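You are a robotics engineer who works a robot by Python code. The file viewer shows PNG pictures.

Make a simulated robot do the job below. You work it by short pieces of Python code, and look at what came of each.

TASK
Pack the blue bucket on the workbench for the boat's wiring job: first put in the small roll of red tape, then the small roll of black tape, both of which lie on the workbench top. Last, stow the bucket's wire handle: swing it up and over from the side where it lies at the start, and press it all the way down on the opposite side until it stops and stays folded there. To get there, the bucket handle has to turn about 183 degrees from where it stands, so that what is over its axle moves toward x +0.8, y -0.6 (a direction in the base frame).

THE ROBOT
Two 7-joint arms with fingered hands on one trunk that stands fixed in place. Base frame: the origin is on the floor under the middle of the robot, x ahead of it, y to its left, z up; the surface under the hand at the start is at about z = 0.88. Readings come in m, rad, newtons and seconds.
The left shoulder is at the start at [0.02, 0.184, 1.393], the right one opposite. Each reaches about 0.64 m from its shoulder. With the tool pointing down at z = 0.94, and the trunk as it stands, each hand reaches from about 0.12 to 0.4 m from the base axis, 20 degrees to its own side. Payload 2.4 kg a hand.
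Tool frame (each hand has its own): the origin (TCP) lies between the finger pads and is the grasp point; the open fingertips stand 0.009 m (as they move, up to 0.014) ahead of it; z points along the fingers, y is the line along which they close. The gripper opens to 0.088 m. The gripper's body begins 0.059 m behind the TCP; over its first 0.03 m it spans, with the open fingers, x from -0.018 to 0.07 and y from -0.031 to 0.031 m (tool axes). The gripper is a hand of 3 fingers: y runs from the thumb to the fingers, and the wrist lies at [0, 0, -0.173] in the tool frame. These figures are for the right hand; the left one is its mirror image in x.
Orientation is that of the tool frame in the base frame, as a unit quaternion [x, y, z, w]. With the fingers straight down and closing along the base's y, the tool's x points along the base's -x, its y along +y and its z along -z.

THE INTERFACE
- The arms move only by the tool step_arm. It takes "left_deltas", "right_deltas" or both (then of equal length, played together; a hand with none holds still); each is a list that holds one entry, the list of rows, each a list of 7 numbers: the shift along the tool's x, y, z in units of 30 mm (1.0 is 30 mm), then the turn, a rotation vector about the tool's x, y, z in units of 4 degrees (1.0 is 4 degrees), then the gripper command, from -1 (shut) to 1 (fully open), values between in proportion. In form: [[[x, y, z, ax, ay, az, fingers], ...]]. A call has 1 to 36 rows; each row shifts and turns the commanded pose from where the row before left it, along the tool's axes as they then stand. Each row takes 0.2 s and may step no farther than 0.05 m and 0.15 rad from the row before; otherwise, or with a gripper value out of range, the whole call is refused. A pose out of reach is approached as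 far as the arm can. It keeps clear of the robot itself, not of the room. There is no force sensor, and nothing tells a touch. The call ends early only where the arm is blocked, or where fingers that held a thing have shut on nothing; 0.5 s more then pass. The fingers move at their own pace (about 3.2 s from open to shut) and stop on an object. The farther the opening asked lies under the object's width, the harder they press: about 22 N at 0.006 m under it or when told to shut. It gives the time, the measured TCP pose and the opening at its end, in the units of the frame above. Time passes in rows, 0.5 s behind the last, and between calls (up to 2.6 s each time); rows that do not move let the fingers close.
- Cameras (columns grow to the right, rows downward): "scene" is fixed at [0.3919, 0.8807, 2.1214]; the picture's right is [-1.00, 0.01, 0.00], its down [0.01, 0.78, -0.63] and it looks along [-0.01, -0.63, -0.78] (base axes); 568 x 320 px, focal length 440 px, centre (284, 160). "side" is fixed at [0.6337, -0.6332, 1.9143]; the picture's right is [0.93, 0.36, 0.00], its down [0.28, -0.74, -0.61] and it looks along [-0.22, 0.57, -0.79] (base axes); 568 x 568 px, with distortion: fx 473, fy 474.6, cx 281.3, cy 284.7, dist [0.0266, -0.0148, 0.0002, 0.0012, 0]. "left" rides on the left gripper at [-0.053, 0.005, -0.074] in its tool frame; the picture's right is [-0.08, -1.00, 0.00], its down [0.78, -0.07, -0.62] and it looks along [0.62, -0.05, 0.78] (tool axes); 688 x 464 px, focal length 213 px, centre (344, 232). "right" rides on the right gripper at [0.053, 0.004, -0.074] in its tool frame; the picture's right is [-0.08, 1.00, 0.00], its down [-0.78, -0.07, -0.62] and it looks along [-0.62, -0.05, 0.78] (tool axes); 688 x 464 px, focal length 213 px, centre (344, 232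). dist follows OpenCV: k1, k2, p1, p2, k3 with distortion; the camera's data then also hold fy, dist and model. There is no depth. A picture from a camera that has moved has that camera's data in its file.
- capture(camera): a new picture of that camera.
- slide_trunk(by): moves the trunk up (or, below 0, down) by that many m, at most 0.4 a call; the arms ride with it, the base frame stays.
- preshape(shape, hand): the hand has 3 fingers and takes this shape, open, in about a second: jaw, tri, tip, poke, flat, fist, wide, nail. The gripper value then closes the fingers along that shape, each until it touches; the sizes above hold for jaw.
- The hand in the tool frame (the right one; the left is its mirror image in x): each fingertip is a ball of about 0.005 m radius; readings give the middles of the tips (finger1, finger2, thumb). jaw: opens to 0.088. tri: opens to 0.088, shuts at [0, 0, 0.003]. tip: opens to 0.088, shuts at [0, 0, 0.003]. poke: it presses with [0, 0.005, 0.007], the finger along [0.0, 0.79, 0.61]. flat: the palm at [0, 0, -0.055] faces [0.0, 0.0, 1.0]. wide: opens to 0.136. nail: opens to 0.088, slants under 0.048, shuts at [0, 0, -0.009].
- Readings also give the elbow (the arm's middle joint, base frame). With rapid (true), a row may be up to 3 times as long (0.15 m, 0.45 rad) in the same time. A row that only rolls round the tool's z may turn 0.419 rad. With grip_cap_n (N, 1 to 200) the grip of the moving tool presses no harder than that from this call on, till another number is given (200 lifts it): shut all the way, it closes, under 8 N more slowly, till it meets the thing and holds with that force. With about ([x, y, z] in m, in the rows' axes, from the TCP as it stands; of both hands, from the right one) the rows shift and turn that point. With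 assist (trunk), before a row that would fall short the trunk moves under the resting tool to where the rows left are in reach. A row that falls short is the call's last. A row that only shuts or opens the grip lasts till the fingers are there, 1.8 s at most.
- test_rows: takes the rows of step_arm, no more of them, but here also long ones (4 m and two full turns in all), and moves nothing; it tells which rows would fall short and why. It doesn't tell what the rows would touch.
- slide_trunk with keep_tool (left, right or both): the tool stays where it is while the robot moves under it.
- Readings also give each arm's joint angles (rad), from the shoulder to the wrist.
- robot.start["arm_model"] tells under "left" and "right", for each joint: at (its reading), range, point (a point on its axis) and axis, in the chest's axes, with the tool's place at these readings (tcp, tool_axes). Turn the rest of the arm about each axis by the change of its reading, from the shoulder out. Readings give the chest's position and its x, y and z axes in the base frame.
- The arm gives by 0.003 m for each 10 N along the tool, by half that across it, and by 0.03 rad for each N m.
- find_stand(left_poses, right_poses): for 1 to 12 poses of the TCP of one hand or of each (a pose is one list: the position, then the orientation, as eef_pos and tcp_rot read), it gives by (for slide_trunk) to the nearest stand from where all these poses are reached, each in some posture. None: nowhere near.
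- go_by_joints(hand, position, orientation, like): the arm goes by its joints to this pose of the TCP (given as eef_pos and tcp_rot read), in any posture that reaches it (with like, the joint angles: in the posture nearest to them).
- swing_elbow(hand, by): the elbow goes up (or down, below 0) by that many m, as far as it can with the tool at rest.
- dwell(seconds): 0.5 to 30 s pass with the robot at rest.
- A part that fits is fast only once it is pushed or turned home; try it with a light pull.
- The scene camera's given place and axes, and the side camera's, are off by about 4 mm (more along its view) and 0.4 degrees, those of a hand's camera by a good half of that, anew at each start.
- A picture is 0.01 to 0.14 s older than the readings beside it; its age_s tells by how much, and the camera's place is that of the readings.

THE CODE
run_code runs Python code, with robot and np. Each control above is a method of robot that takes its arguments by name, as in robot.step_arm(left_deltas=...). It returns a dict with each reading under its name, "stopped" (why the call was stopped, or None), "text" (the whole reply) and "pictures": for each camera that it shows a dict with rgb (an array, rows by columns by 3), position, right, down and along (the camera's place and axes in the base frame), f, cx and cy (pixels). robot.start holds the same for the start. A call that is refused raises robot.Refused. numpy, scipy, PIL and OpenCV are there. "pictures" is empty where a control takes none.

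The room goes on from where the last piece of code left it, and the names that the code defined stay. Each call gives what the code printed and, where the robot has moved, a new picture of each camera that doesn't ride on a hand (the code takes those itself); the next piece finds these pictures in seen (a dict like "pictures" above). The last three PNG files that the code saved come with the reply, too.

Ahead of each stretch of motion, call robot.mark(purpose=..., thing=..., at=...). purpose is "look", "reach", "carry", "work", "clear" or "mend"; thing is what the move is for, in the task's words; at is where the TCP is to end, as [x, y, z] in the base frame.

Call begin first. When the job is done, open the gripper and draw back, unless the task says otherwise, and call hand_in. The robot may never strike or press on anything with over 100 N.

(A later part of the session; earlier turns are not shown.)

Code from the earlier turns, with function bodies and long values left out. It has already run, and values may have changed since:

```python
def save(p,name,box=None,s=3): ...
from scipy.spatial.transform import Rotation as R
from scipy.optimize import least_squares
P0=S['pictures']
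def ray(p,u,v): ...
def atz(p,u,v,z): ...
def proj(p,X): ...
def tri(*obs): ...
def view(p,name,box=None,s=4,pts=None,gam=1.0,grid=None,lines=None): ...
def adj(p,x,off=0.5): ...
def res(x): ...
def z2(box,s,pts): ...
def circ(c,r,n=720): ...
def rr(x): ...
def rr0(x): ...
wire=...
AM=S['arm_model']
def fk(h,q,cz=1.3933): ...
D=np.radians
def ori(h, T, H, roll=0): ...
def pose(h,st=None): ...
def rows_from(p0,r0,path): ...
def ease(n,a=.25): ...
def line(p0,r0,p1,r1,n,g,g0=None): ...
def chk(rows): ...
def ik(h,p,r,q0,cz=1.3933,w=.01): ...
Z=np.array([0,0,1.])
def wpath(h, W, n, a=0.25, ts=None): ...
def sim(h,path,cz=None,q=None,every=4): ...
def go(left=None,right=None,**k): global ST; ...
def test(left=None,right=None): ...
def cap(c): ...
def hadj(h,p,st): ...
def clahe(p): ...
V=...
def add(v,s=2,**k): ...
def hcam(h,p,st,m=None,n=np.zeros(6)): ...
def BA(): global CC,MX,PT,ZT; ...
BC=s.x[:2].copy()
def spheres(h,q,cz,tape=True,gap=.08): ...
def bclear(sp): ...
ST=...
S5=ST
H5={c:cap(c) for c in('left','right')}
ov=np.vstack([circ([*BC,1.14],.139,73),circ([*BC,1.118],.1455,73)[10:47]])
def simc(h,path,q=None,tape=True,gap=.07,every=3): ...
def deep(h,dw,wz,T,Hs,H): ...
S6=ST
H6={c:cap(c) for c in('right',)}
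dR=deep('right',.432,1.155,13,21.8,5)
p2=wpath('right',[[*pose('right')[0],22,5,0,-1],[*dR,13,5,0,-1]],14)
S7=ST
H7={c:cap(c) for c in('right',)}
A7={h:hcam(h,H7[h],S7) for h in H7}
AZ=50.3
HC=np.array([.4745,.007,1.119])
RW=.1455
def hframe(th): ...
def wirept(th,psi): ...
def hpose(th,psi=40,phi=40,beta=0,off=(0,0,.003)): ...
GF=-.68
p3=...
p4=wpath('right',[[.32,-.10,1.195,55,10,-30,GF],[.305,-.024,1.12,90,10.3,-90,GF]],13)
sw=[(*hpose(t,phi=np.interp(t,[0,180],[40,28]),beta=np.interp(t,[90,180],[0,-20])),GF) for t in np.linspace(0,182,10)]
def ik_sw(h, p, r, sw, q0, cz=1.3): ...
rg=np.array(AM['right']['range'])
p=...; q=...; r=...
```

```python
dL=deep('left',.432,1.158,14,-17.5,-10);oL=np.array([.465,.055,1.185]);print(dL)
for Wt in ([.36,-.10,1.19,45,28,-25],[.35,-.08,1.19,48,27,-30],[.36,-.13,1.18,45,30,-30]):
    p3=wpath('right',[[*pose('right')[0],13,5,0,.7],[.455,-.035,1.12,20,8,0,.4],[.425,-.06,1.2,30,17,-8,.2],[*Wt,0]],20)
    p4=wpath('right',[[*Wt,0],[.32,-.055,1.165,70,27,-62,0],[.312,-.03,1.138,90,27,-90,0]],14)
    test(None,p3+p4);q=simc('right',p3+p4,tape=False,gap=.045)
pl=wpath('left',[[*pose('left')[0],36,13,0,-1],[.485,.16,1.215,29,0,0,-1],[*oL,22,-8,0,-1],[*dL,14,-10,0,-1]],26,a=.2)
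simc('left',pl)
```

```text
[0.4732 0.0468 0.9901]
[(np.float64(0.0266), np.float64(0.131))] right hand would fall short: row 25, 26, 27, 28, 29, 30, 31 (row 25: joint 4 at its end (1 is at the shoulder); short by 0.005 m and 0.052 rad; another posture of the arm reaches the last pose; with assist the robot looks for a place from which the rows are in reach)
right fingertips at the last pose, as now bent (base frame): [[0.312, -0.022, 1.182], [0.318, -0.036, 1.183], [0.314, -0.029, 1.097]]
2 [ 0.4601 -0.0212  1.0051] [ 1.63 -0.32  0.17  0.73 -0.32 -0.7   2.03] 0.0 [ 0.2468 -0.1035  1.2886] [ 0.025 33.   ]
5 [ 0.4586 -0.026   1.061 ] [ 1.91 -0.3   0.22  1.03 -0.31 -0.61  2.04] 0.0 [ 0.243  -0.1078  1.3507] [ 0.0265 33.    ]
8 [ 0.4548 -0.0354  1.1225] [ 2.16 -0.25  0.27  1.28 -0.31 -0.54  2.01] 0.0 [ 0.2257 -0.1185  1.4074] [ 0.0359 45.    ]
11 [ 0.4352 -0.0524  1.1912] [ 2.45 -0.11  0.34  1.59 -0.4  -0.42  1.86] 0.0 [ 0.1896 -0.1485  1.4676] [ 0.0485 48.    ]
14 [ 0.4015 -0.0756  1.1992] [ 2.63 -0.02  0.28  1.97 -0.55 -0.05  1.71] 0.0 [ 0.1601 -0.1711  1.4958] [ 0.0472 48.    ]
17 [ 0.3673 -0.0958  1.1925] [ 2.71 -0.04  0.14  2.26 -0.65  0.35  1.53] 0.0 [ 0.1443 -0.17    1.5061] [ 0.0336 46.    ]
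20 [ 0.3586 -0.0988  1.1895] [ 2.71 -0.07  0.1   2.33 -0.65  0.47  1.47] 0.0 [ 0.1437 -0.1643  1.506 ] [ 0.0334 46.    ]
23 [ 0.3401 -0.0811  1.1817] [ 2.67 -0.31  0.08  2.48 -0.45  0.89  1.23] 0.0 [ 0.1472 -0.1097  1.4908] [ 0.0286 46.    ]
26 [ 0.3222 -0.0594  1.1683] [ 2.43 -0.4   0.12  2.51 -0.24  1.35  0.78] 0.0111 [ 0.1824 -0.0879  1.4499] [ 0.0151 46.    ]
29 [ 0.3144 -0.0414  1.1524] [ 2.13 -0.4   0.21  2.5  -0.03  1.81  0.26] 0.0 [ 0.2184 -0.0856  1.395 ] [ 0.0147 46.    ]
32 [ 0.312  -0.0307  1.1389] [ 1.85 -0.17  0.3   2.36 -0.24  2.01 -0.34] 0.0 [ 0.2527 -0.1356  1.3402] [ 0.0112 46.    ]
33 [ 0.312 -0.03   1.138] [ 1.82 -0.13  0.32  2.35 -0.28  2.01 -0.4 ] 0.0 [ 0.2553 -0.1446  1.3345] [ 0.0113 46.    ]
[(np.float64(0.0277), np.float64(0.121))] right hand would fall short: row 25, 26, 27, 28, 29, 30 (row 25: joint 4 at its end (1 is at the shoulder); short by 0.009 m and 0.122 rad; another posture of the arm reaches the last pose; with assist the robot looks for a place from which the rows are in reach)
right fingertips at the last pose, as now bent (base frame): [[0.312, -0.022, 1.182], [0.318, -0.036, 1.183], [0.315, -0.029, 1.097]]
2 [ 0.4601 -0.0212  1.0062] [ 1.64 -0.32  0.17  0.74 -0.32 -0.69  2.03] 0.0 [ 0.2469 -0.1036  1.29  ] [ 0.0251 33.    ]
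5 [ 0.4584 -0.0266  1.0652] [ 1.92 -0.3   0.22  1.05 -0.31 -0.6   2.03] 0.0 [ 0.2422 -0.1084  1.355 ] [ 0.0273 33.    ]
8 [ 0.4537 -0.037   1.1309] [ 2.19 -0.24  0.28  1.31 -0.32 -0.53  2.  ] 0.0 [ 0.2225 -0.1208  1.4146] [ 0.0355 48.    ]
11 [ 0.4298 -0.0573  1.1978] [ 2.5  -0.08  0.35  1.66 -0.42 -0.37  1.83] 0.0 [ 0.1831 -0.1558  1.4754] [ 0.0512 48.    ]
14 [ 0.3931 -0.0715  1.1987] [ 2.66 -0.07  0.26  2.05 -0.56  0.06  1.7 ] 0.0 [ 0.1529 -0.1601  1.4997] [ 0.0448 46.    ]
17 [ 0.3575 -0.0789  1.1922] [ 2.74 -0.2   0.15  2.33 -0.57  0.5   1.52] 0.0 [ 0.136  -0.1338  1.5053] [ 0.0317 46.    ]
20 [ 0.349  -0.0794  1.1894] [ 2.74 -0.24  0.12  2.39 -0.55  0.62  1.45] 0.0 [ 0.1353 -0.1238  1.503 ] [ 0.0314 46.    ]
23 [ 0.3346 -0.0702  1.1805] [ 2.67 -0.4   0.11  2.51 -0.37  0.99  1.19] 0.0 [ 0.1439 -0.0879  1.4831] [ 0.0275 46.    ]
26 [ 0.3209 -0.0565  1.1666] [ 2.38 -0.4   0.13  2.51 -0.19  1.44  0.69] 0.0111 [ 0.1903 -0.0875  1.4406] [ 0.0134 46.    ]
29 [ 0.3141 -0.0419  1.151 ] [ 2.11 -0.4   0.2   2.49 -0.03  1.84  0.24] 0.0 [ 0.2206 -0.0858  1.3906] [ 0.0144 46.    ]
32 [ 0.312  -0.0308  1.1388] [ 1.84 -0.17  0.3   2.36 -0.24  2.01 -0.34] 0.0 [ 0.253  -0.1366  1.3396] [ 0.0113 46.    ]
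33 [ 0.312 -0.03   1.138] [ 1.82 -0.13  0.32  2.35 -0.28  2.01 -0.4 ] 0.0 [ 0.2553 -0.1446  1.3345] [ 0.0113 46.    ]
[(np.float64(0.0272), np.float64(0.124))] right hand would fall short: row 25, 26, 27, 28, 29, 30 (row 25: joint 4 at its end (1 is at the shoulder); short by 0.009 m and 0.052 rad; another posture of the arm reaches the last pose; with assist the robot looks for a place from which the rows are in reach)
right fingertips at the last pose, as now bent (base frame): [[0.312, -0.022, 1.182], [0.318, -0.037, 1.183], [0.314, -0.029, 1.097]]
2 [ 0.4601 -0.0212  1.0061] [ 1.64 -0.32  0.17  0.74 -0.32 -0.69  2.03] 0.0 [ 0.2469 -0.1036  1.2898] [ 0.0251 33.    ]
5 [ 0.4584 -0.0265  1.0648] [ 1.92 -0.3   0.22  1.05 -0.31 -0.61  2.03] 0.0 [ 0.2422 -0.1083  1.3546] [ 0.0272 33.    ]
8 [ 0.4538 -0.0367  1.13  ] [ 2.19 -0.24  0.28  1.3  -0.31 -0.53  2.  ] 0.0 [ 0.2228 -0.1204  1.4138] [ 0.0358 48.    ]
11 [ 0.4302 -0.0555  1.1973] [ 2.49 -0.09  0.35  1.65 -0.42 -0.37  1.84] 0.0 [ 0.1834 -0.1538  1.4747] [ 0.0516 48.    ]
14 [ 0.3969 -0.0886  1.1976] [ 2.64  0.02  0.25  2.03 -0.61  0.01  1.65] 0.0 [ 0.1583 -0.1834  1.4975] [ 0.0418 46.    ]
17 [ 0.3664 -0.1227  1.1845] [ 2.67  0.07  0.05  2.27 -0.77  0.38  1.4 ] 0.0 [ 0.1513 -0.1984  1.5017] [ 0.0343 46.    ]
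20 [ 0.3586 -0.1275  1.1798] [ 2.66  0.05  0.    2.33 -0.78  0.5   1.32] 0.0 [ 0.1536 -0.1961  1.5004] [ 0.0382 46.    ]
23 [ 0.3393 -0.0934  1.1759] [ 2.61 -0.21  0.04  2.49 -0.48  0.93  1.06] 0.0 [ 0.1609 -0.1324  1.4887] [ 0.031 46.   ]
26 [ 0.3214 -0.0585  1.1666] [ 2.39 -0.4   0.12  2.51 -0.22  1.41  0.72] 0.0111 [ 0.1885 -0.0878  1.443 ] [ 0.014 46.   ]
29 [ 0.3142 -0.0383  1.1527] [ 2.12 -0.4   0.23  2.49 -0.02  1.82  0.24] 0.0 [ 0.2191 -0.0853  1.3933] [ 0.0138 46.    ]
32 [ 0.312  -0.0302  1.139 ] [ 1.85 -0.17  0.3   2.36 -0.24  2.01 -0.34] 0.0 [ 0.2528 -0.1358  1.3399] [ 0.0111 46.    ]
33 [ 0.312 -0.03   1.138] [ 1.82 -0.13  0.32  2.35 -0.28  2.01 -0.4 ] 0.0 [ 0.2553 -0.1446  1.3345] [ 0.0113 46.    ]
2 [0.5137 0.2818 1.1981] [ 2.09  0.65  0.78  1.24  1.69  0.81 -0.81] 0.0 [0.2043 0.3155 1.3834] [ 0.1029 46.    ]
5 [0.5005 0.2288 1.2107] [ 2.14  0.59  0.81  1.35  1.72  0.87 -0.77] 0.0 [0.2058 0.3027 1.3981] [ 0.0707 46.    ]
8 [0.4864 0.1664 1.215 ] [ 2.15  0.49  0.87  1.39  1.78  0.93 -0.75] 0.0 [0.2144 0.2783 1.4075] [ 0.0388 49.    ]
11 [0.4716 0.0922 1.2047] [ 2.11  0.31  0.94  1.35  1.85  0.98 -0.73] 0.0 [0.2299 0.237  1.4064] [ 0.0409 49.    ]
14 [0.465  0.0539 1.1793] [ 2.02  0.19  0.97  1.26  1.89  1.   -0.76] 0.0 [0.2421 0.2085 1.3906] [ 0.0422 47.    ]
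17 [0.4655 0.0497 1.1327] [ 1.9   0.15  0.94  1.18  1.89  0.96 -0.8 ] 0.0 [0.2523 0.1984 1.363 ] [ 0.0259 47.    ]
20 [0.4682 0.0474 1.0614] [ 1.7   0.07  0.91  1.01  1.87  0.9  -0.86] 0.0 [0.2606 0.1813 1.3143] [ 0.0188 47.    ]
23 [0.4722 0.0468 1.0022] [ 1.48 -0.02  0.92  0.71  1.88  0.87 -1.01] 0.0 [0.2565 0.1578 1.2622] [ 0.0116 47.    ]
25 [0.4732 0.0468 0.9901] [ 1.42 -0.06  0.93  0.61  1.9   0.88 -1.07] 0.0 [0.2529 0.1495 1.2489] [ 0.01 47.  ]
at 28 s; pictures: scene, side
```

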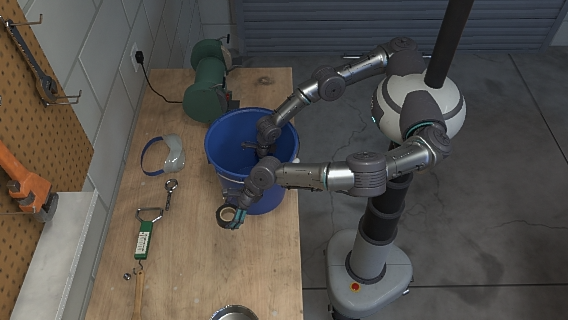

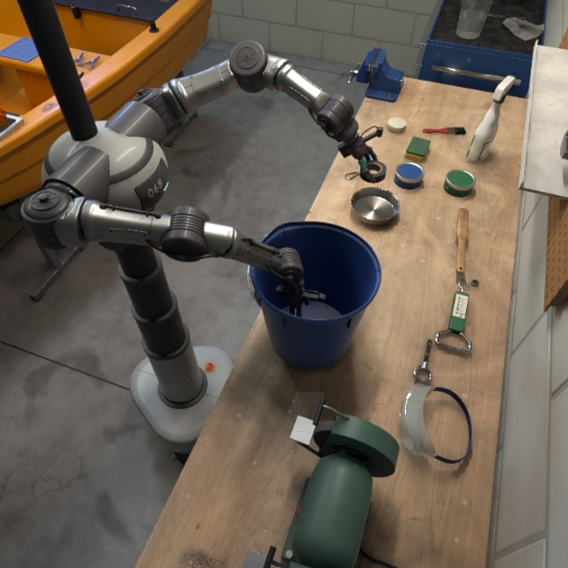

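```python
dL=deep('left',.432,1.158,15,-18,-12);oL=np.array([.465,.053,1.185]);print(dL)
Wt=[.375,-.11,1.2,55,40,-30]
p3=wpath('right',[[*pose('right')[0],13,5,0,.7],[.455,-.035,1.12,20,8,0,.4],[.428,-.06,1.2,32,20,-8,.2],[*Wt,0]],22)
p4=wpath('right',[[*Wt,0],[.352,-.04,1.195,85,40,-68,0],[.323,-.016,1.172,91,33,-85,0],[.312,-.012,1.135,90,28,-90,0]],14)
test(None,p3+p4);q=simc('right',p3+p4,tape=False,gap=.045)
pl=[(*pose('left'),-1)]*9+wpath('left',[[*pose('left')[0],36,13,0,-1],[.485,.16,1.215,29,0,0,-1],[*oL,22,-8,0,-1]],15)
p3=p3+[p3[-1]]*2
test(pl,p3)
print(min(np.linalg.norm(a[0]-b[0]) for a,b in zip(pl,p3)))
```

```text
[0.4747 0.0412 0.9909]
[(np.float64(0.0277), np.float64(0.141))] every row is in reach
right fingertips at the last pose, as now bent (base frame): [[0.312, -0.004, 1.179], [0.319, -0.018, 1.18], [0.315, -0.011, 1.094]]
2 [ 0.4601 -0.0212  1.0038] [ 1.62 -0.32  0.17  0.71 -0.32 -0.71  2.02] 0.0 [ 0.2467 -0.1036  1.2861] [ 0.0252 33.    ]
5 [ 0.4586 -0.0257  1.0585] [ 1.89 -0.3   0.22  1.01 -0.31 -0.62  2.03] 0.0 [ 0.2437 -0.1077  1.3474] [ 0.0266 33.    ]
8 [ 0.4548 -0.0354  1.1225] [ 2.16 -0.25  0.27  1.28 -0.31 -0.54  2.01] 0.0 [ 0.2256 -0.1185  1.4074] [ 0.0359 45.    ]
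11 [ 0.4351 -0.0537  1.1932] [ 2.47 -0.09  0.35  1.63 -0.43 -0.36  1.82] 0.0 [ 0.1881 -0.1549  1.4704] [ 0.0499 48.    ]
14 [ 0.4117 -0.0753  1.2   ] [ 2.58  0.05  0.29  1.95 -0.61  0.    1.64] 0.0 [ 0.1685 -0.1878  1.4899] [ 0.049 48.   ]
17 [ 0.3881 -0.0976  1.2   ] [ 2.63  0.16  0.15  2.17 -0.82  0.36  1.39] 0.0 [ 0.1597 -0.2189  1.4934] [ 0.0386 46.    ]
20 [ 0.3758 -0.1092  1.2   ] [ 2.62  0.24  0.07  2.24 -0.95  0.52  1.24] 0.0 [ 0.1582 -0.239   1.4898] [ 0.0391 46.    ]
23 [ 0.3748 -0.1033  1.2   ] [ 2.6   0.21  0.05  2.27 -0.89  0.65  1.13] 0.0 [ 0.1641 -0.2318  1.4873] [ 0.0364 46.    ]
26 [ 0.3682 -0.0733  1.1988] [ 2.44  0.09  0.07  2.35 -0.7   1.12  0.7 ] 0.0 [ 0.1939 -0.2033  1.4659] [ 0.0251 46.    ]
29 [ 0.3535 -0.0426  1.1954] [ 2.27 -0.05  0.13  2.37 -0.56  1.52  0.3 ] 0.0 [ 0.2194 -0.1681  1.4346] [ 0.0156 46.    ]
32 [ 0.322  -0.0155  1.1702] [ 2.04 -0.27  0.27  2.39 -0.23  1.92 -0.12] 0.0 [ 0.2362 -0.1148  1.3812] [ 0.0022 46.    ]
35 [ 0.312 -0.012  1.135] [ 1.86 -0.31  0.29  2.31 -0.11  2.01 -0.24] 0.0 [ 0.2433 -0.1028  1.3405] [ 0.0109 46.    ]
[(np.float64(0.0231), np.float64(0.041)), (np.float64(0.0277), np.float64(0.126))] every row is in reach
left fingertips at the last pose, as now bent (base frame): [[0.477, 0.085, 1.184], [0.463, 0.089, 1.178], [0.46, 0.021, 1.182]]
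right fingertips at the last pose, as now bent (base frame): [[0.411, -0.123, 1.222], [0.41, -0.136, 1.212], [0.343, -0.089, 1.182]]
0.18679935760060842
at 28 s; pictures: scene, side
```

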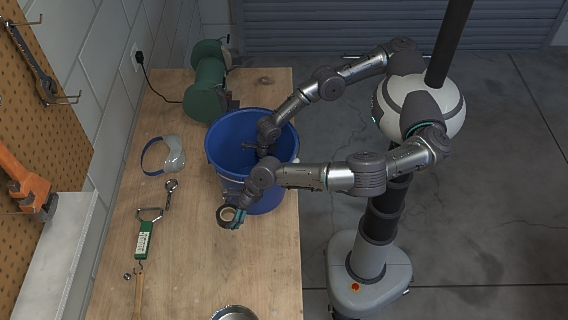

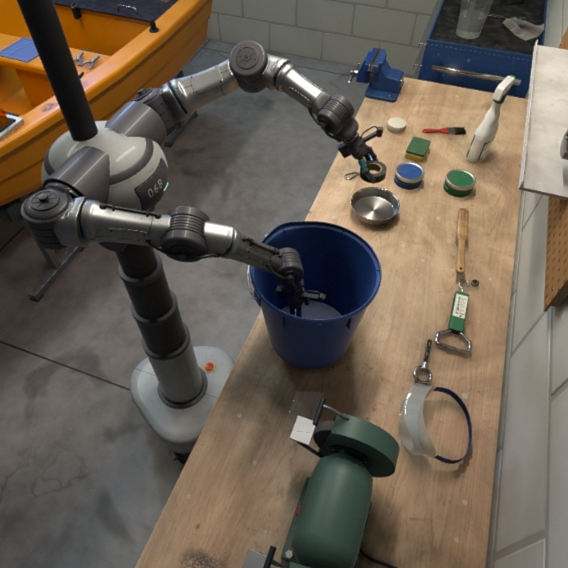

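```python
robot.mark(purpose='carry',thing='small roll of black tape',at=[float(v) for v in dL])
go(pl,p3)
S8=ST;H8={c:cap(c) for c in('left','right')};A8={h:hcam(h,H8[h],S8) for h in H8}
view(A8['left'],'a.png',None,2,pts=ov);view(A8['right'],'b.png',None,2,gam=.7,pts=ov)
pd=wpath('left',[[*pose('left')[0],22,-8,0,-1],[*dL,15,-12,0,-1]],14)
test(pd);q=simc('left',pd);print(bclear(spheres('left',q,1.3)[:34]))
```

```text
None 
 time: 33.2
left_eef_pos: [0.4633, 0.0527, 1.1836]
left_tcp_rot: [0.071, 0.979, -0.013, 0.193]
left_finger_gap: 0.0574
left_shape: jaw
left_fingertips: [[-0.0072, 0.0334, 0.0038], [0.0081, 0.0362, 0.0039], [0.0, -0.0312, 0.0031]]
left_joint angles: [2.035, 0.197, 0.976, 1.281, 1.876, 1.0, -0.737]
left_elbow: [0.2428, 0.2105, 1.3912]
right_eef_pos: [0.3755, -0.1101, 1.2009]
right_tcp_rot: [0.727, 0.507, 0.46, -0.041]
right_finger_gap: 0.0447
right_shape: jaw
right_fingertips: [[0.0081, 0.0272, 0.0035], [-0.0081, 0.0282, 0.0042], [0.0001, -0.0276, 0.0035]]
right_joint angles: [2.634, 0.251, 0.061, 2.248, -0.96, 0.525, 1.243]
right_elbow: [0.1576, -0.2435, 1.4874]
left joints allow a turn about the tool's z of: [2.269, -4.189]
right joints allow a turn about the tool's z of: [4.363, -4.712]
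trunk travel left (down, up): [-0.513, 0.317]
chest position: [0.0009, -0.0016, 1.2987]
chest axes: [[1.0, 0.0, -0.0003], [0.0, 1.0, 0.0], [0.0003, 0.0, 1.0]]
[(np.float64(0.0183), np.float64(0.013))] every row is in reach
left fingertips at the last pose, as now bent (base frame): [[0.49, 0.073, 0.991], [0.475, 0.078, 0.986], [0.469, 0.01, 0.989]]
2 [0.4647 0.0513 1.1602] [ 1.98  0.18  0.96  1.26  1.86  0.97 -0.74] 0.0 [0.2458 0.2065 1.3803] [ 0.0343 47.    ]
5 [0.4679 0.048  1.1055] [ 1.84  0.13  0.92  1.17  1.83  0.9  -0.77] 0.0 [0.2559 0.1955 1.3469] [ 0.024 47.   ]
8 [0.4711 0.0448 1.0508] [ 1.67  0.07  0.91  1.    1.83  0.86 -0.86] 0.0 [0.2609 0.1798 1.3061] [ 0.0201 47.    ]
11 [0.474  0.0418 1.0013] [ 1.47 -0.03  0.93  0.71  1.86  0.86 -1.02] 0.0 [0.2562 0.1566 1.2601] [ 0.0165 47.    ]
13 [0.4747 0.0412 0.9909] [ 1.42 -0.06  0.95  0.62  1.87  0.86 -1.08] 0.0 [0.2529 0.1487 1.2483] [ 0.0128 17.    ]
(np.float64(0.013944388241461485), 17)
at 33 s; pictures: scene, side, a.png, b.png
```

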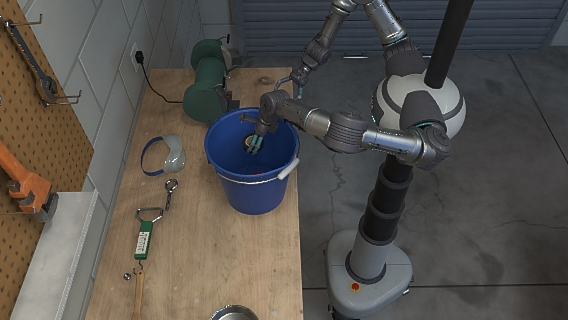

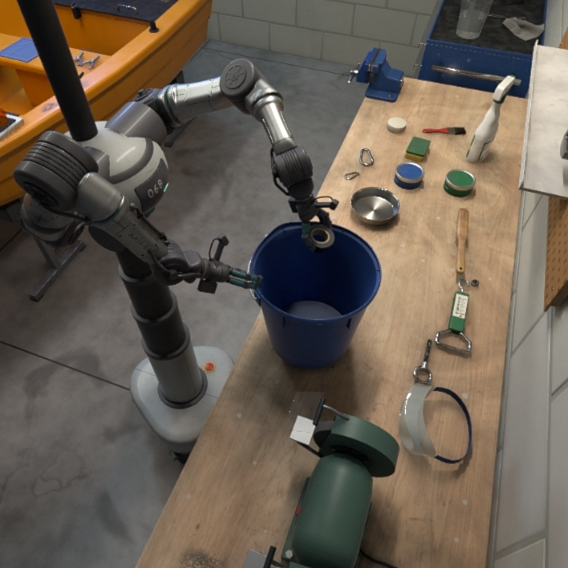

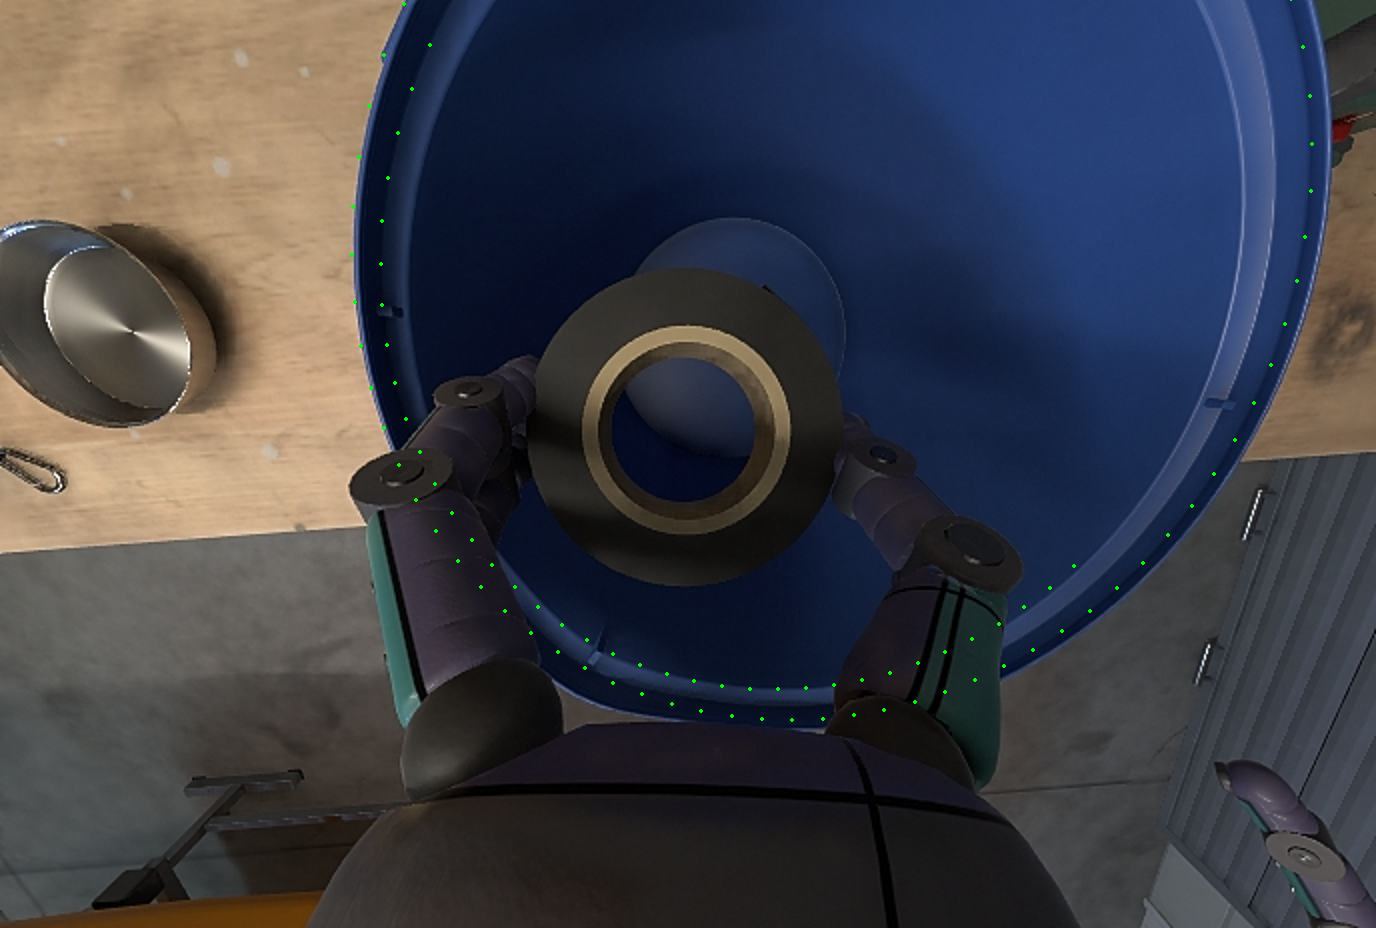

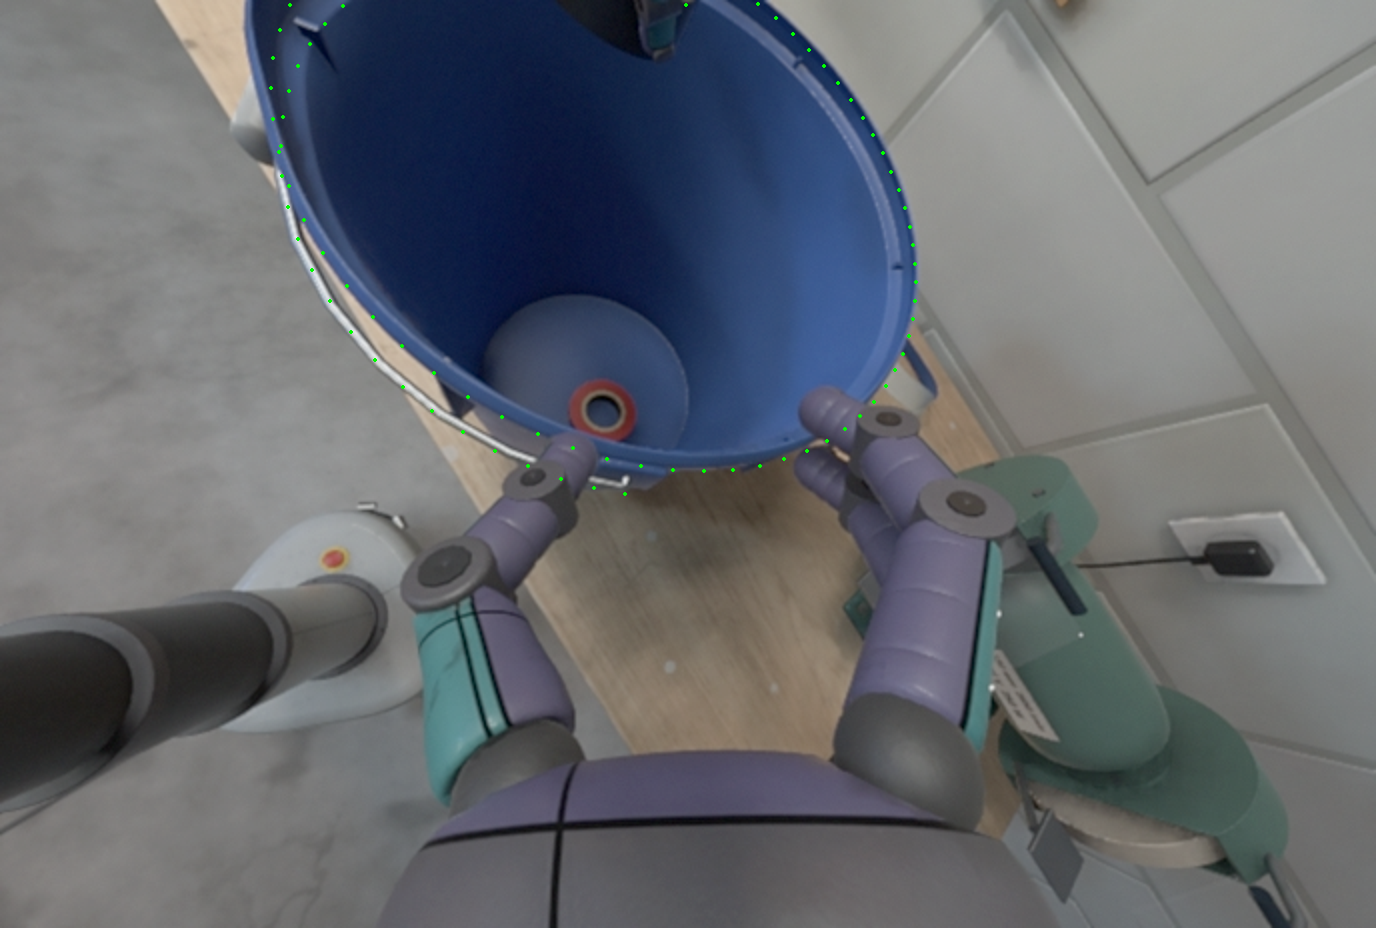

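```python
dL=deep('left',.430,1.161,15,-17.6,-12)
pd=wpath('left',[[*pose('left')[0],22,-8,0,-1],[*dL,15,-12,0,-1]],14)
go(pd)
print(bclear(spheres('left',np.array(ST['left_joint angles']),1.3)))
if ST['stopped'] is None:
    robot.mark(purpose='clear',thing='small roll of black tape',at=[float(v) for v in dL])
    go([(*pose('left'),.68)])
S9=ST;H9={c:cap(c) for c in('left','right')};A9={h:hcam(h,H9[h],S9) for h in H9}
view(A9['left'],'a.png',None,1.5,gam=.7,pts=circ([*BC,.886],.1,40))
view(A9['right'],'b.png',(100,0,360,260),5,gam=.7,grid=10)
```

```text
None 
 time: 36.2
left_eef_pos: [0.4737, 0.0442, 0.9947]
left_tcp_rot: [0.102, 0.986, -0.015, 0.128]
left_finger_gap: 0.0565
left_shape: jaw
left_fingertips: [[-0.0072, 0.0334, 0.0038], [0.0084, 0.0358, 0.0032], [0.0, -0.0312, 0.0031]]
left_joint angles: [1.445, -0.028, 0.953, 0.682, 1.85, 0.864, -1.049]
left_elbow: [0.2555, 0.156, 1.2542]
right_eef_pos: [0.3756, -0.1102, 1.2009]
right_tcp_rot: [0.727, 0.507, 0.46, -0.041]
right_finger_gap: 0.0447
right_shape: jaw
right_fingertips: [[0.0081, 0.0272, 0.0035], [-0.0081, 0.0282, 0.0042], [0.0001, -0.0276, 0.0035]]
right_joint angles: [2.634, 0.251, 0.061, 2.248, -0.96, 0.525, 1.243]
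right_elbow: [0.1576, -0.2435, 1.4874]
left joints allow a turn about the tool's z of: [1.92, -4.189]
trunk travel left (down, up): [-0.513, 0.317]
chest position: [0.0009, -0.0017, 1.2987]
chest axes: [[1.0, 0.0, -0.0003], [0.0, 1.0, 0.0], [0.0003, 0.0, 1.0]]
(np.float64(0.0078105763040540906), 47)
None 
 time: 37.7
left_eef_pos: [0.4741, 0.044, 0.9947]
left_tcp_rot: [0.102, 0.986, -0.015, 0.128]
left_finger_gap: 0.0726
left_shape: jaw
left_fingertips: [[-0.0081, 0.0413, 0.0034], [0.0077, 0.0433, 0.0032], [0.0004, -0.0429, 0.003]]
left_joint angles: [1.443, -0.031, 0.953, 0.677, 1.852, 0.866, -1.052]
left_elbow: [0.2555, 0.156, 1.2542]
right_eef_pos: [0.3755, -0.1102, 1.2009]
right_tcp_rot: [0.727, 0.507, 0.46, -0.041]
right_finger_gap: 0.0447
right_shape: jaw
right_fingertips: [[0.0081, 0.0272, 0.0035], [-0.0081, 0.0282, 0.0042], [0.0001, -0.0276, 0.0035]]
right_joint angles: [2.634, 0.251, 0.061, 2.248, -0.96, 0.525, 1.243]
right_elbow: [0.1576, -0.2435, 1.4874]
left joints allow a turn about the tool's z of: [1.92, -4.189]
trunk travel left (down, up): [-0.513, 0.317]
chest position: [0.0009, -0.0017, 1.2987]
chest axes: [[1.0, 0.0, -0.0003], [0.0, 1.0, 0.0], [0.0003, 0.0, 1.0]]
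at 38 s; pictures: scene, side, a.png, b.png
```

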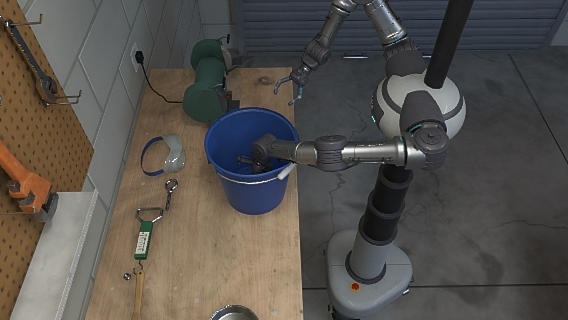

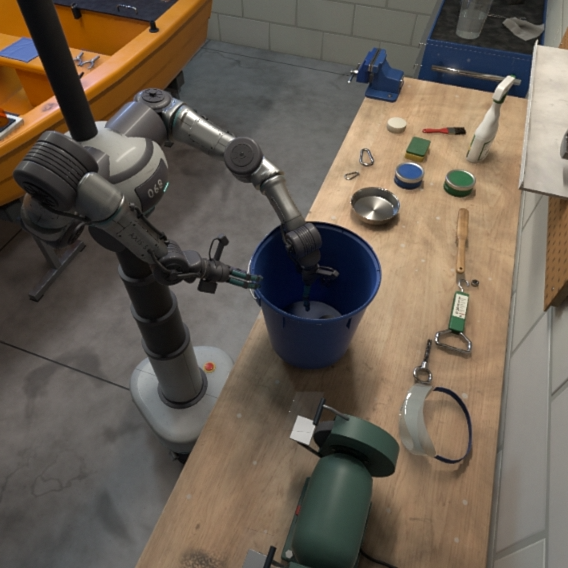

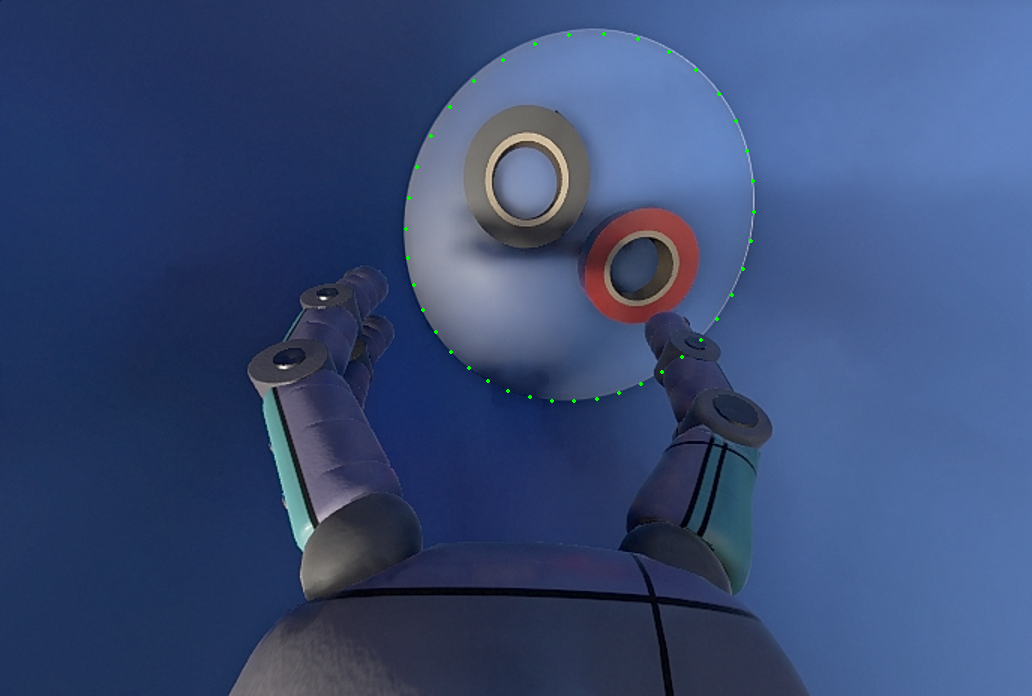

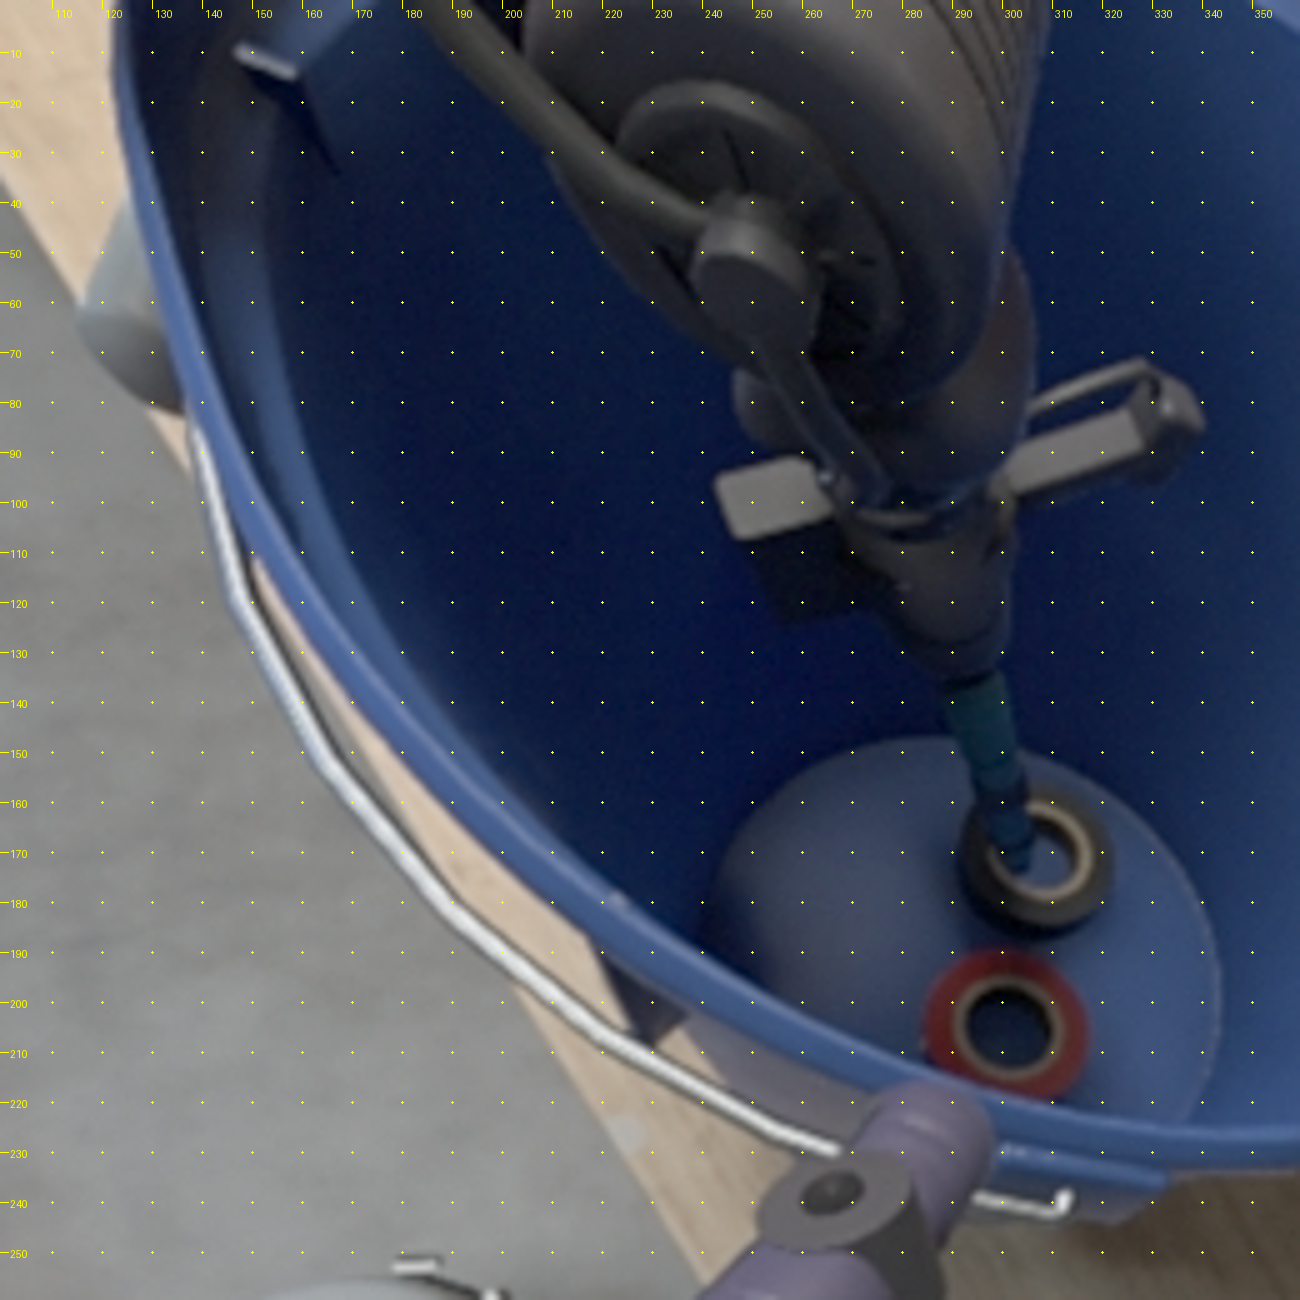

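```python
from scipy.ndimage import map_coordinates
def blue(p):
    a=p['rgb'].astype(float);return (a[...,2]-a[...,0])
def rimedges(cam,angs,c=None,w=10):
    c=np.r_[BC,1.14] if c is None else c
    B=blue(cam);out=[]
    for t in D(np.array(angs,float)):
        d=np.array([np.cos(t),np.sin(t),0]);tn=np.array([-d[1],d[0],0])
        u,u2,u3=proj(cam,[c+.139*d,c+.139*d+.001*tn,c+.14*d]);tt=u2-u;n=np.array([tt[1],-tt[0]]);n/=np.linalg.norm(n);n*=np.sign(n@(u3-u))
        s=np.arange(-w,w,.1);P=u+np.outer(s,n)
        if P.min()<0 or P[:,0].max()>B.shape[1]-1 or P[:,1].max()>B.shape[0]-1: continue
        b=map_coordinates(B,[P[:,1],P[:,0]],order=1)
        k=np.where(b>18)[0]
        if len(k)==0 or k[-1]>len(s)-28 or k[-1]<20: continue
        k=k[-1];Rr=map_coordinates(cam['rgb'][...,0].astype(float),[P[:,1],P[:,0]],order=1)
        mid=(b[k-15]+b[k+27])/2;j=k-15+np.argmax(b[k-15:k+28]<mid)
        out.append(P[j])
    return np.array(out)
VV=dict(V);VV.update(l5=(H5['left'],'left',S5),r6=(H6['right'],'right',S6),l8=(H8['left'],'left',S8),r8=(H8['right'],'right',S8))
for v in('l5','r6','l8','r8'):CC[v]=hcam(VV[v][1],VV[v][0],VV[v][2])
RA={'scene':range(-150,-95,5),'side':range(-25,105,5),'right':[*range(165,196,5),*range(245,300,5),*range(60,100,5)],'left':range(245,275,5),'l1':range(-30,30,5),
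 'r6':[*range(55,110,5),*range(185,230,5),*range(265,320,5)],'l8':[*range(58,105,5),*range(230,305,5)],'r8':[*range(172,197,3),*range(290,420,6)]}
RE={v:rimedges(CC[v],list(a),w=14 if v in('l8','r6') else 6) for v,a in RA.items()}
RE['scene']=np.vstack([RE['scene'].reshape(-1,2),rimedges(CC['scene'],range(-20,15,5),w=6)])
print({v:len(e) for v,e in RE.items()})
WE=dict(wire);WE['left']=wire['left'][:7]
WE['r8']=z2((100,0),5,[(203,450),(222,535),(243,602),(285,685),(328,763),(390,838),(455,908),(530,975),(605,1033),(690,1085),(775,1130),(830,1150),(985,1199),(1040,1209)])
WE['l5']=[(x/2-.5,y/2-.5) for x,y in[(1003,660),(1015,622),(1042,578),(1080,527),(1120,488),(1155,464)]]
WE['r1']=[(x/2-.5,y/2-.5) for x,y in[(339,860),(330,890),(315,920)]]
PIV=[(-1,'r8',312.5,241.5),(-1,'right',364.8,128),(-1,'side',255,298),(1,'l5',583.5,228),(-1,'r1',170.5,424),(1,'l1',499.5,211.5)]
def curve_d(cam,uv,L):
    out=[]
    for u,v in uv:
        o,d=ray(cam,u,v);W=L-o;Pp=W-np.outer(W@d,d);k=min(max(np.argmin((Pp**2).sum(1)),1),len(L)-2)
        n=np.cross(L[k+1]-L[k-1],d);n/=np.linalg.norm(n);out.append(W[k]@n)
    return np.array(out)
hv=sorted((set(RE)|set(WE))-{'scene','side'})
def model(x):
    cx,cy,rz,rR_,rt,az,hz,Ra,Re,th=x[:10]
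    a=np.array([np.cos(az),np.sin(az),0]);u=np.array([a[1],-a[0],0]);e=-u*np.cos(th)+Z*np.sin(th);t=np.linspace(-.05,np.pi+.05,600)
    c=np.array([cx,cy,hz]);return circ([cx,cy,rz],rR_,1200),c+np.outer(np.cos(t),a*Ra)+np.outer(np.sin(t),e*Re),c,a*Ra
def fres(x,show=False):
    C={v:hcam(VV[v][1],VV[v][0],VV[v][2],None,x[10+6*i:16+6*i]) for i,v in enumerate(hv)}
    for j,v in enumerate(('scene','side')):C[v]=adj(P0[v],MX[v]+x[10+6*(len(hv)+j):16+6*(len(hv)+j)])
    Lr,Lw,c,a=model(x);r=[]
    sg=lambda v:.001 if v in('scene','side','left','right') else .0005
    for v,e in RE.items():
        d=curve_d(C[v],e,Lr)-x[4];r+=list(d/sg(v))
        if show:print('rim',v,(d*1000).round(1))
    for v,e in WE.items():
        d=curve_d(C[v],e,Lw);r+=list(d/sg(v))
        if show:print('wire',v,(d*1000).round(1))
    for s_,v,u,w in PIV:
        d=proj(C[v],c+s_*a)[0]-[u,w];r+=list(d/1.2)
        if show:print('piv',v,d)
    r+=list(x[10:]/np.tile([.0009]*3+[.002]*3,len(hv)+2));r.append((x[4]-.003)/.0005)
    return np.array(r)
s=least_squares(fres,np.r_[.4745,.007,1.14,.136,.003,D(50.3),1.119,.144,.146,0,np.zeros(6*(len(hv)+2))],x_scale=.001,loss='soft_l1',max_nfev=25)
print(s.cost,s.x[:10],np.degrees(s.x[[5,9]]));print(hv,s.x[10:].reshape(-1,6)[:,:3]);fres(s.x,True);FX=s.x
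```

```text
{'scene': 18, 'side': 26, 'right': 25, 'left': 2, 'l1': 12, 'r6': 29, 'l8': 23, 'r8': 17}
34.62096047020405 [ 0.4739  0.0075  1.1401  0.1359  0.0032  0.8716  1.1249  0.145   0.1453
 -0.0544] [49.9404 -3.1154]
['l1', 'l5', 'l8', 'left', 'r1', 'r6', 'r8', 'right'] [[-0.0003  0.0001 -0.0003]
 [-0.0011 -0.0003  0.0003]
 [ 0.0006  0.0028 -0.0009]
 [ 0.0001  0.0003  0.    ]
 [-0.     -0.0001 -0.0002]
 [ 0.0003 -0.0005  0.0007]
 [ 0.0003 -0.0003 -0.0007]
 [ 0.0001  0.0001  0.0017]
 [-0.     -0.0003  0.0001]
 [-0.      0.     -0.    ]]
rim scene [-0.4 -0.5 -0.5  0.2  0.3  0.   0.  -0.3  0.1  0.4  0.4  0.6  0.4  0.2
  0.2 -0.4 -0.4 -0.4]
rim side [ 0.2 -0.3 -0.5 -0.5 -0.5 -0.3 -0.2  0.2  0.4  0.5  0.7  0.4  0.5  0.2
  1.3  1.   0.7 -0.2 -0.2 -0.5 -0.5 -0.5 -0.8 -0.8 -0.6 -0.3]
rim right [ 0.5  0.1 -0.2 -0.1  0.   0.   0.2 -0.1  0.   1.2 -0.4 -0.3 -0.2 -0.1
 -0.   0.1 -0.   0.2  0.4 -0.4 -0.7 -0.4 -0.8 -0.8  0.1]
rim left [-0.1 -0.1]
rim l1 [ 0.2  0.1  0.1  0.1 -0.  -0.2 -0.4 -0.2 -0.1  0.1  0.2  0.3]
rim r6 [ 0.2  0.  -0.   0.1  0.2  0.1  0.1 -0.3 -0.5 -0.6 -0.4  0.5  0.8  0.6
  0.6  0.1 -0.1 -0.2 -0.4 -0.2 -0.7 -0.4 -0.3 -0.2 -0.   0.1  0.2  0.2
  0.4]
rim l8 [-0.1 -0.1 -0.1 -0.1  0.  -0.   0.1  0.   0.   0.2  0.1  0.1  0.1  0.
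 -0.2 -0.1 -0.1 -0.1 -0.  -0.   0.   0.2  0.2]
rim r8 [ 0.2 -0.1 -0.1 -0.  -0.   0.2  0.2  0.3 -0.9 -0.6 -0.   0.1  0.2  0.1
  0.2  0.3  0.2]
wire scene [ 0.1  0.2  0.3  0.2 -0.3 -0.   0.   0.7  0.3  0.2]
wire right [-1.3 -0.8  0.2 -0.6  0.3  0.3  0.  -0.1  0.4]
wire left [-0.3 -0.2  0.3 -0.  -0.3 -0.2  0.7]
wire side [ 2.4  0.1 -0.1  0.1 -0.1]
wire r8 [-0.2 -0.2  0.1 -0.2  0.3 -0.1 -0.1 -0.1  0.2  0.1  0.3 -0.1  0.1 -0.1]
wire l5 [-1.   0.2 -0.3  0.3  0.6  0.1]
wire r1 [-0.7  0.1  0.4]
piv r8 [0.0526 0.6846]
piv right [-0.6291 -0.4004]
piv side [0.055  0.9643]
piv l5 [-0.1207 -0.3322]
piv r1 [0.4193 0.8527]
piv l1 [-0.5308 -0.8278]
at 38 s; pictures: none, as the robot has not moved
```

```python
BC=FX[:2].copy();AZ=np.degrees(FX[5]);HC=np.r_[BC,FX[6]];RW=.1451;RZ=FX[2]
def wirec(th,n=37):
    a,e,_=hframe(th);t=np.linspace(0,np.pi,n);return HC+RW*(np.outer(-np.cos(t),a)+np.outer(np.sin(t),e))
def tipsof(p,r,g):
    gap=(g+1)/2*.088;y=gap/2+.0057
    return p+r.apply([[.008,y,.0035],[-.008,y,.0035],[0,-y,.003]])
def lipc(X):
    X=np.atleast_2d(X);return np.hypot(np.linalg.norm(X[:,:2]-BC,axis=1)-.1359,X[:,2]-RZ)-.0032-.0057
def wirecl(X,th):
    L=wirec(th,500);return np.array([np.linalg.norm(L-x,axis=1).min() for x in np.atleast_2d(X)])-.008
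G0=.015
p4=wpath('right',[[*pose('right')[0],55,40,-30,G0],[.350,-.035,1.197,85,39,-66,G0],[.318,-.012,1.172,93,32,-84,G0],[.310,-.012,1.135,90,28,-90,G0]],18)
pl=wpath('left',[[*pose('left')[0],15,-12,0,.68],[.462,.045,1.12,20,-10,0,.68],[.43,.085,1.215,22,-8,0,.9],[.33,.19,1.265,18,-5,0,1]],22)
pl=pl+[pl[-1]]*6;p4=[(*pose('right'),G0)]*10+p4
test(pl,p4);simc('left',pl,tape=False,gap=.075)
for w in p4[16:]:
    t=tipsof(*w);print(w[0],lipc(t).min().round(4),wirecl(t,-3.1).min().round(4))
```

```text
[(np.float64(0.0256), np.float64(0.018)), (np.float64(0.0148), np.float64(0.108))] every row is in reach
left fingertips at the last pose, as now bent (base frame): [[0.342, 0.231, 1.266], [0.327, 0.234, 1.261], [0.327, 0.147, 1.263]]
right fingertips at the last pose, as now bent (base frame): [[0.309, -0.004, 1.163], [0.317, -0.018, 1.164], [0.312, -0.011, 1.108]]
2 [0.4737 0.044  1.0148] [ 1.53  0.01  0.94  0.81  1.83  0.85 -0.97] 0.0 [0.259  0.1664 1.2731] [ 0.0153 47.    ]
5 [0.4688 0.0444 1.0728] [ 1.74  0.1   0.93  1.1   1.8   0.87 -0.8 ] 0.0 [0.2598 0.1884 1.3233] [ 0.0226 47.    ]
8 [0.4582 0.0476 1.1404] [ 1.94  0.18  0.95  1.3   1.82  0.94 -0.71] 0.0 [0.2487 0.207  1.3716] [ 0.0286 47.    ]
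11 [0.4365 0.0768 1.205 ] [ 2.15  0.34  0.98  1.51  1.85  1.03 -0.68] 0.0 [0.2234 0.2438 1.4137] [ 0.0509 47.    ]
14 [0.4035 0.1145 1.24  ] [ 2.31  0.52  0.98  1.71  1.88  1.1  -0.66] 0.0 [0.192  0.2843 1.4348] [ 0.0895 47.    ]
17 [0.358  0.1617 1.2616] [ 2.47  0.75  0.95  1.92  1.91  1.22 -0.68] 0.0 [0.1504 0.3311 1.4385] [ 0.1116 46.    ]
20 [0.3318 0.1882 1.265 ] [ 2.55  0.88  0.92  2.02  1.92  1.29 -0.7 ] 0.0 [0.1267 0.3556 1.4305] [ 0.1263 46.    ]
23 [0.33  0.19  1.265] [ 2.56  0.89  0.92  2.03  1.92  1.3  -0.7 ] 0.0 [0.1251 0.3573 1.4297] [ 0.1275 46.    ]
26 [0.33  0.19  1.265] [ 2.56  0.89  0.92  2.03  1.92  1.3  -0.7 ] 0.0 [0.1251 0.3573 1.4297] [ 0.1275 46.    ]
27 [0.33  0.19  1.265] [ 2.56  0.89  0.92  2.03  1.92  1.3  -0.7 ] 0.0 [0.1251 0.3573 1.4297] [ 0.1275 46.    ]
[ 0.3652 -0.0623  1.1996] 0.029 0.0491
[ 0.3611 -0.0537  1.199 ] 0.027 0.0477
[ 0.3566 -0.0455  1.1983] 0.025 0.0462
[ 0.3519 -0.0378  1.1974] 0.023 0.0445
[ 0.346  -0.0301  1.1956] 0.0203 0.0419
[ 0.3365 -0.0217  1.1905] 0.0151 0.0358
[ 0.3262 -0.0149  1.1824] 0.0104 0.0276
[ 0.3181 -0.012   1.1722] 0.01 0.0188
[ 0.314  -0.012   1.1594] 0.0147 0.0097
[ 0.3116 -0.012   1.1463] 0.0238 0.0074
[ 0.3104 -0.012   1.1379] 0.0255 0.0114
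[ 0.31  -0.012  1.135] 0.0236 0.0133
at 38 s; pictures: scene, side
```

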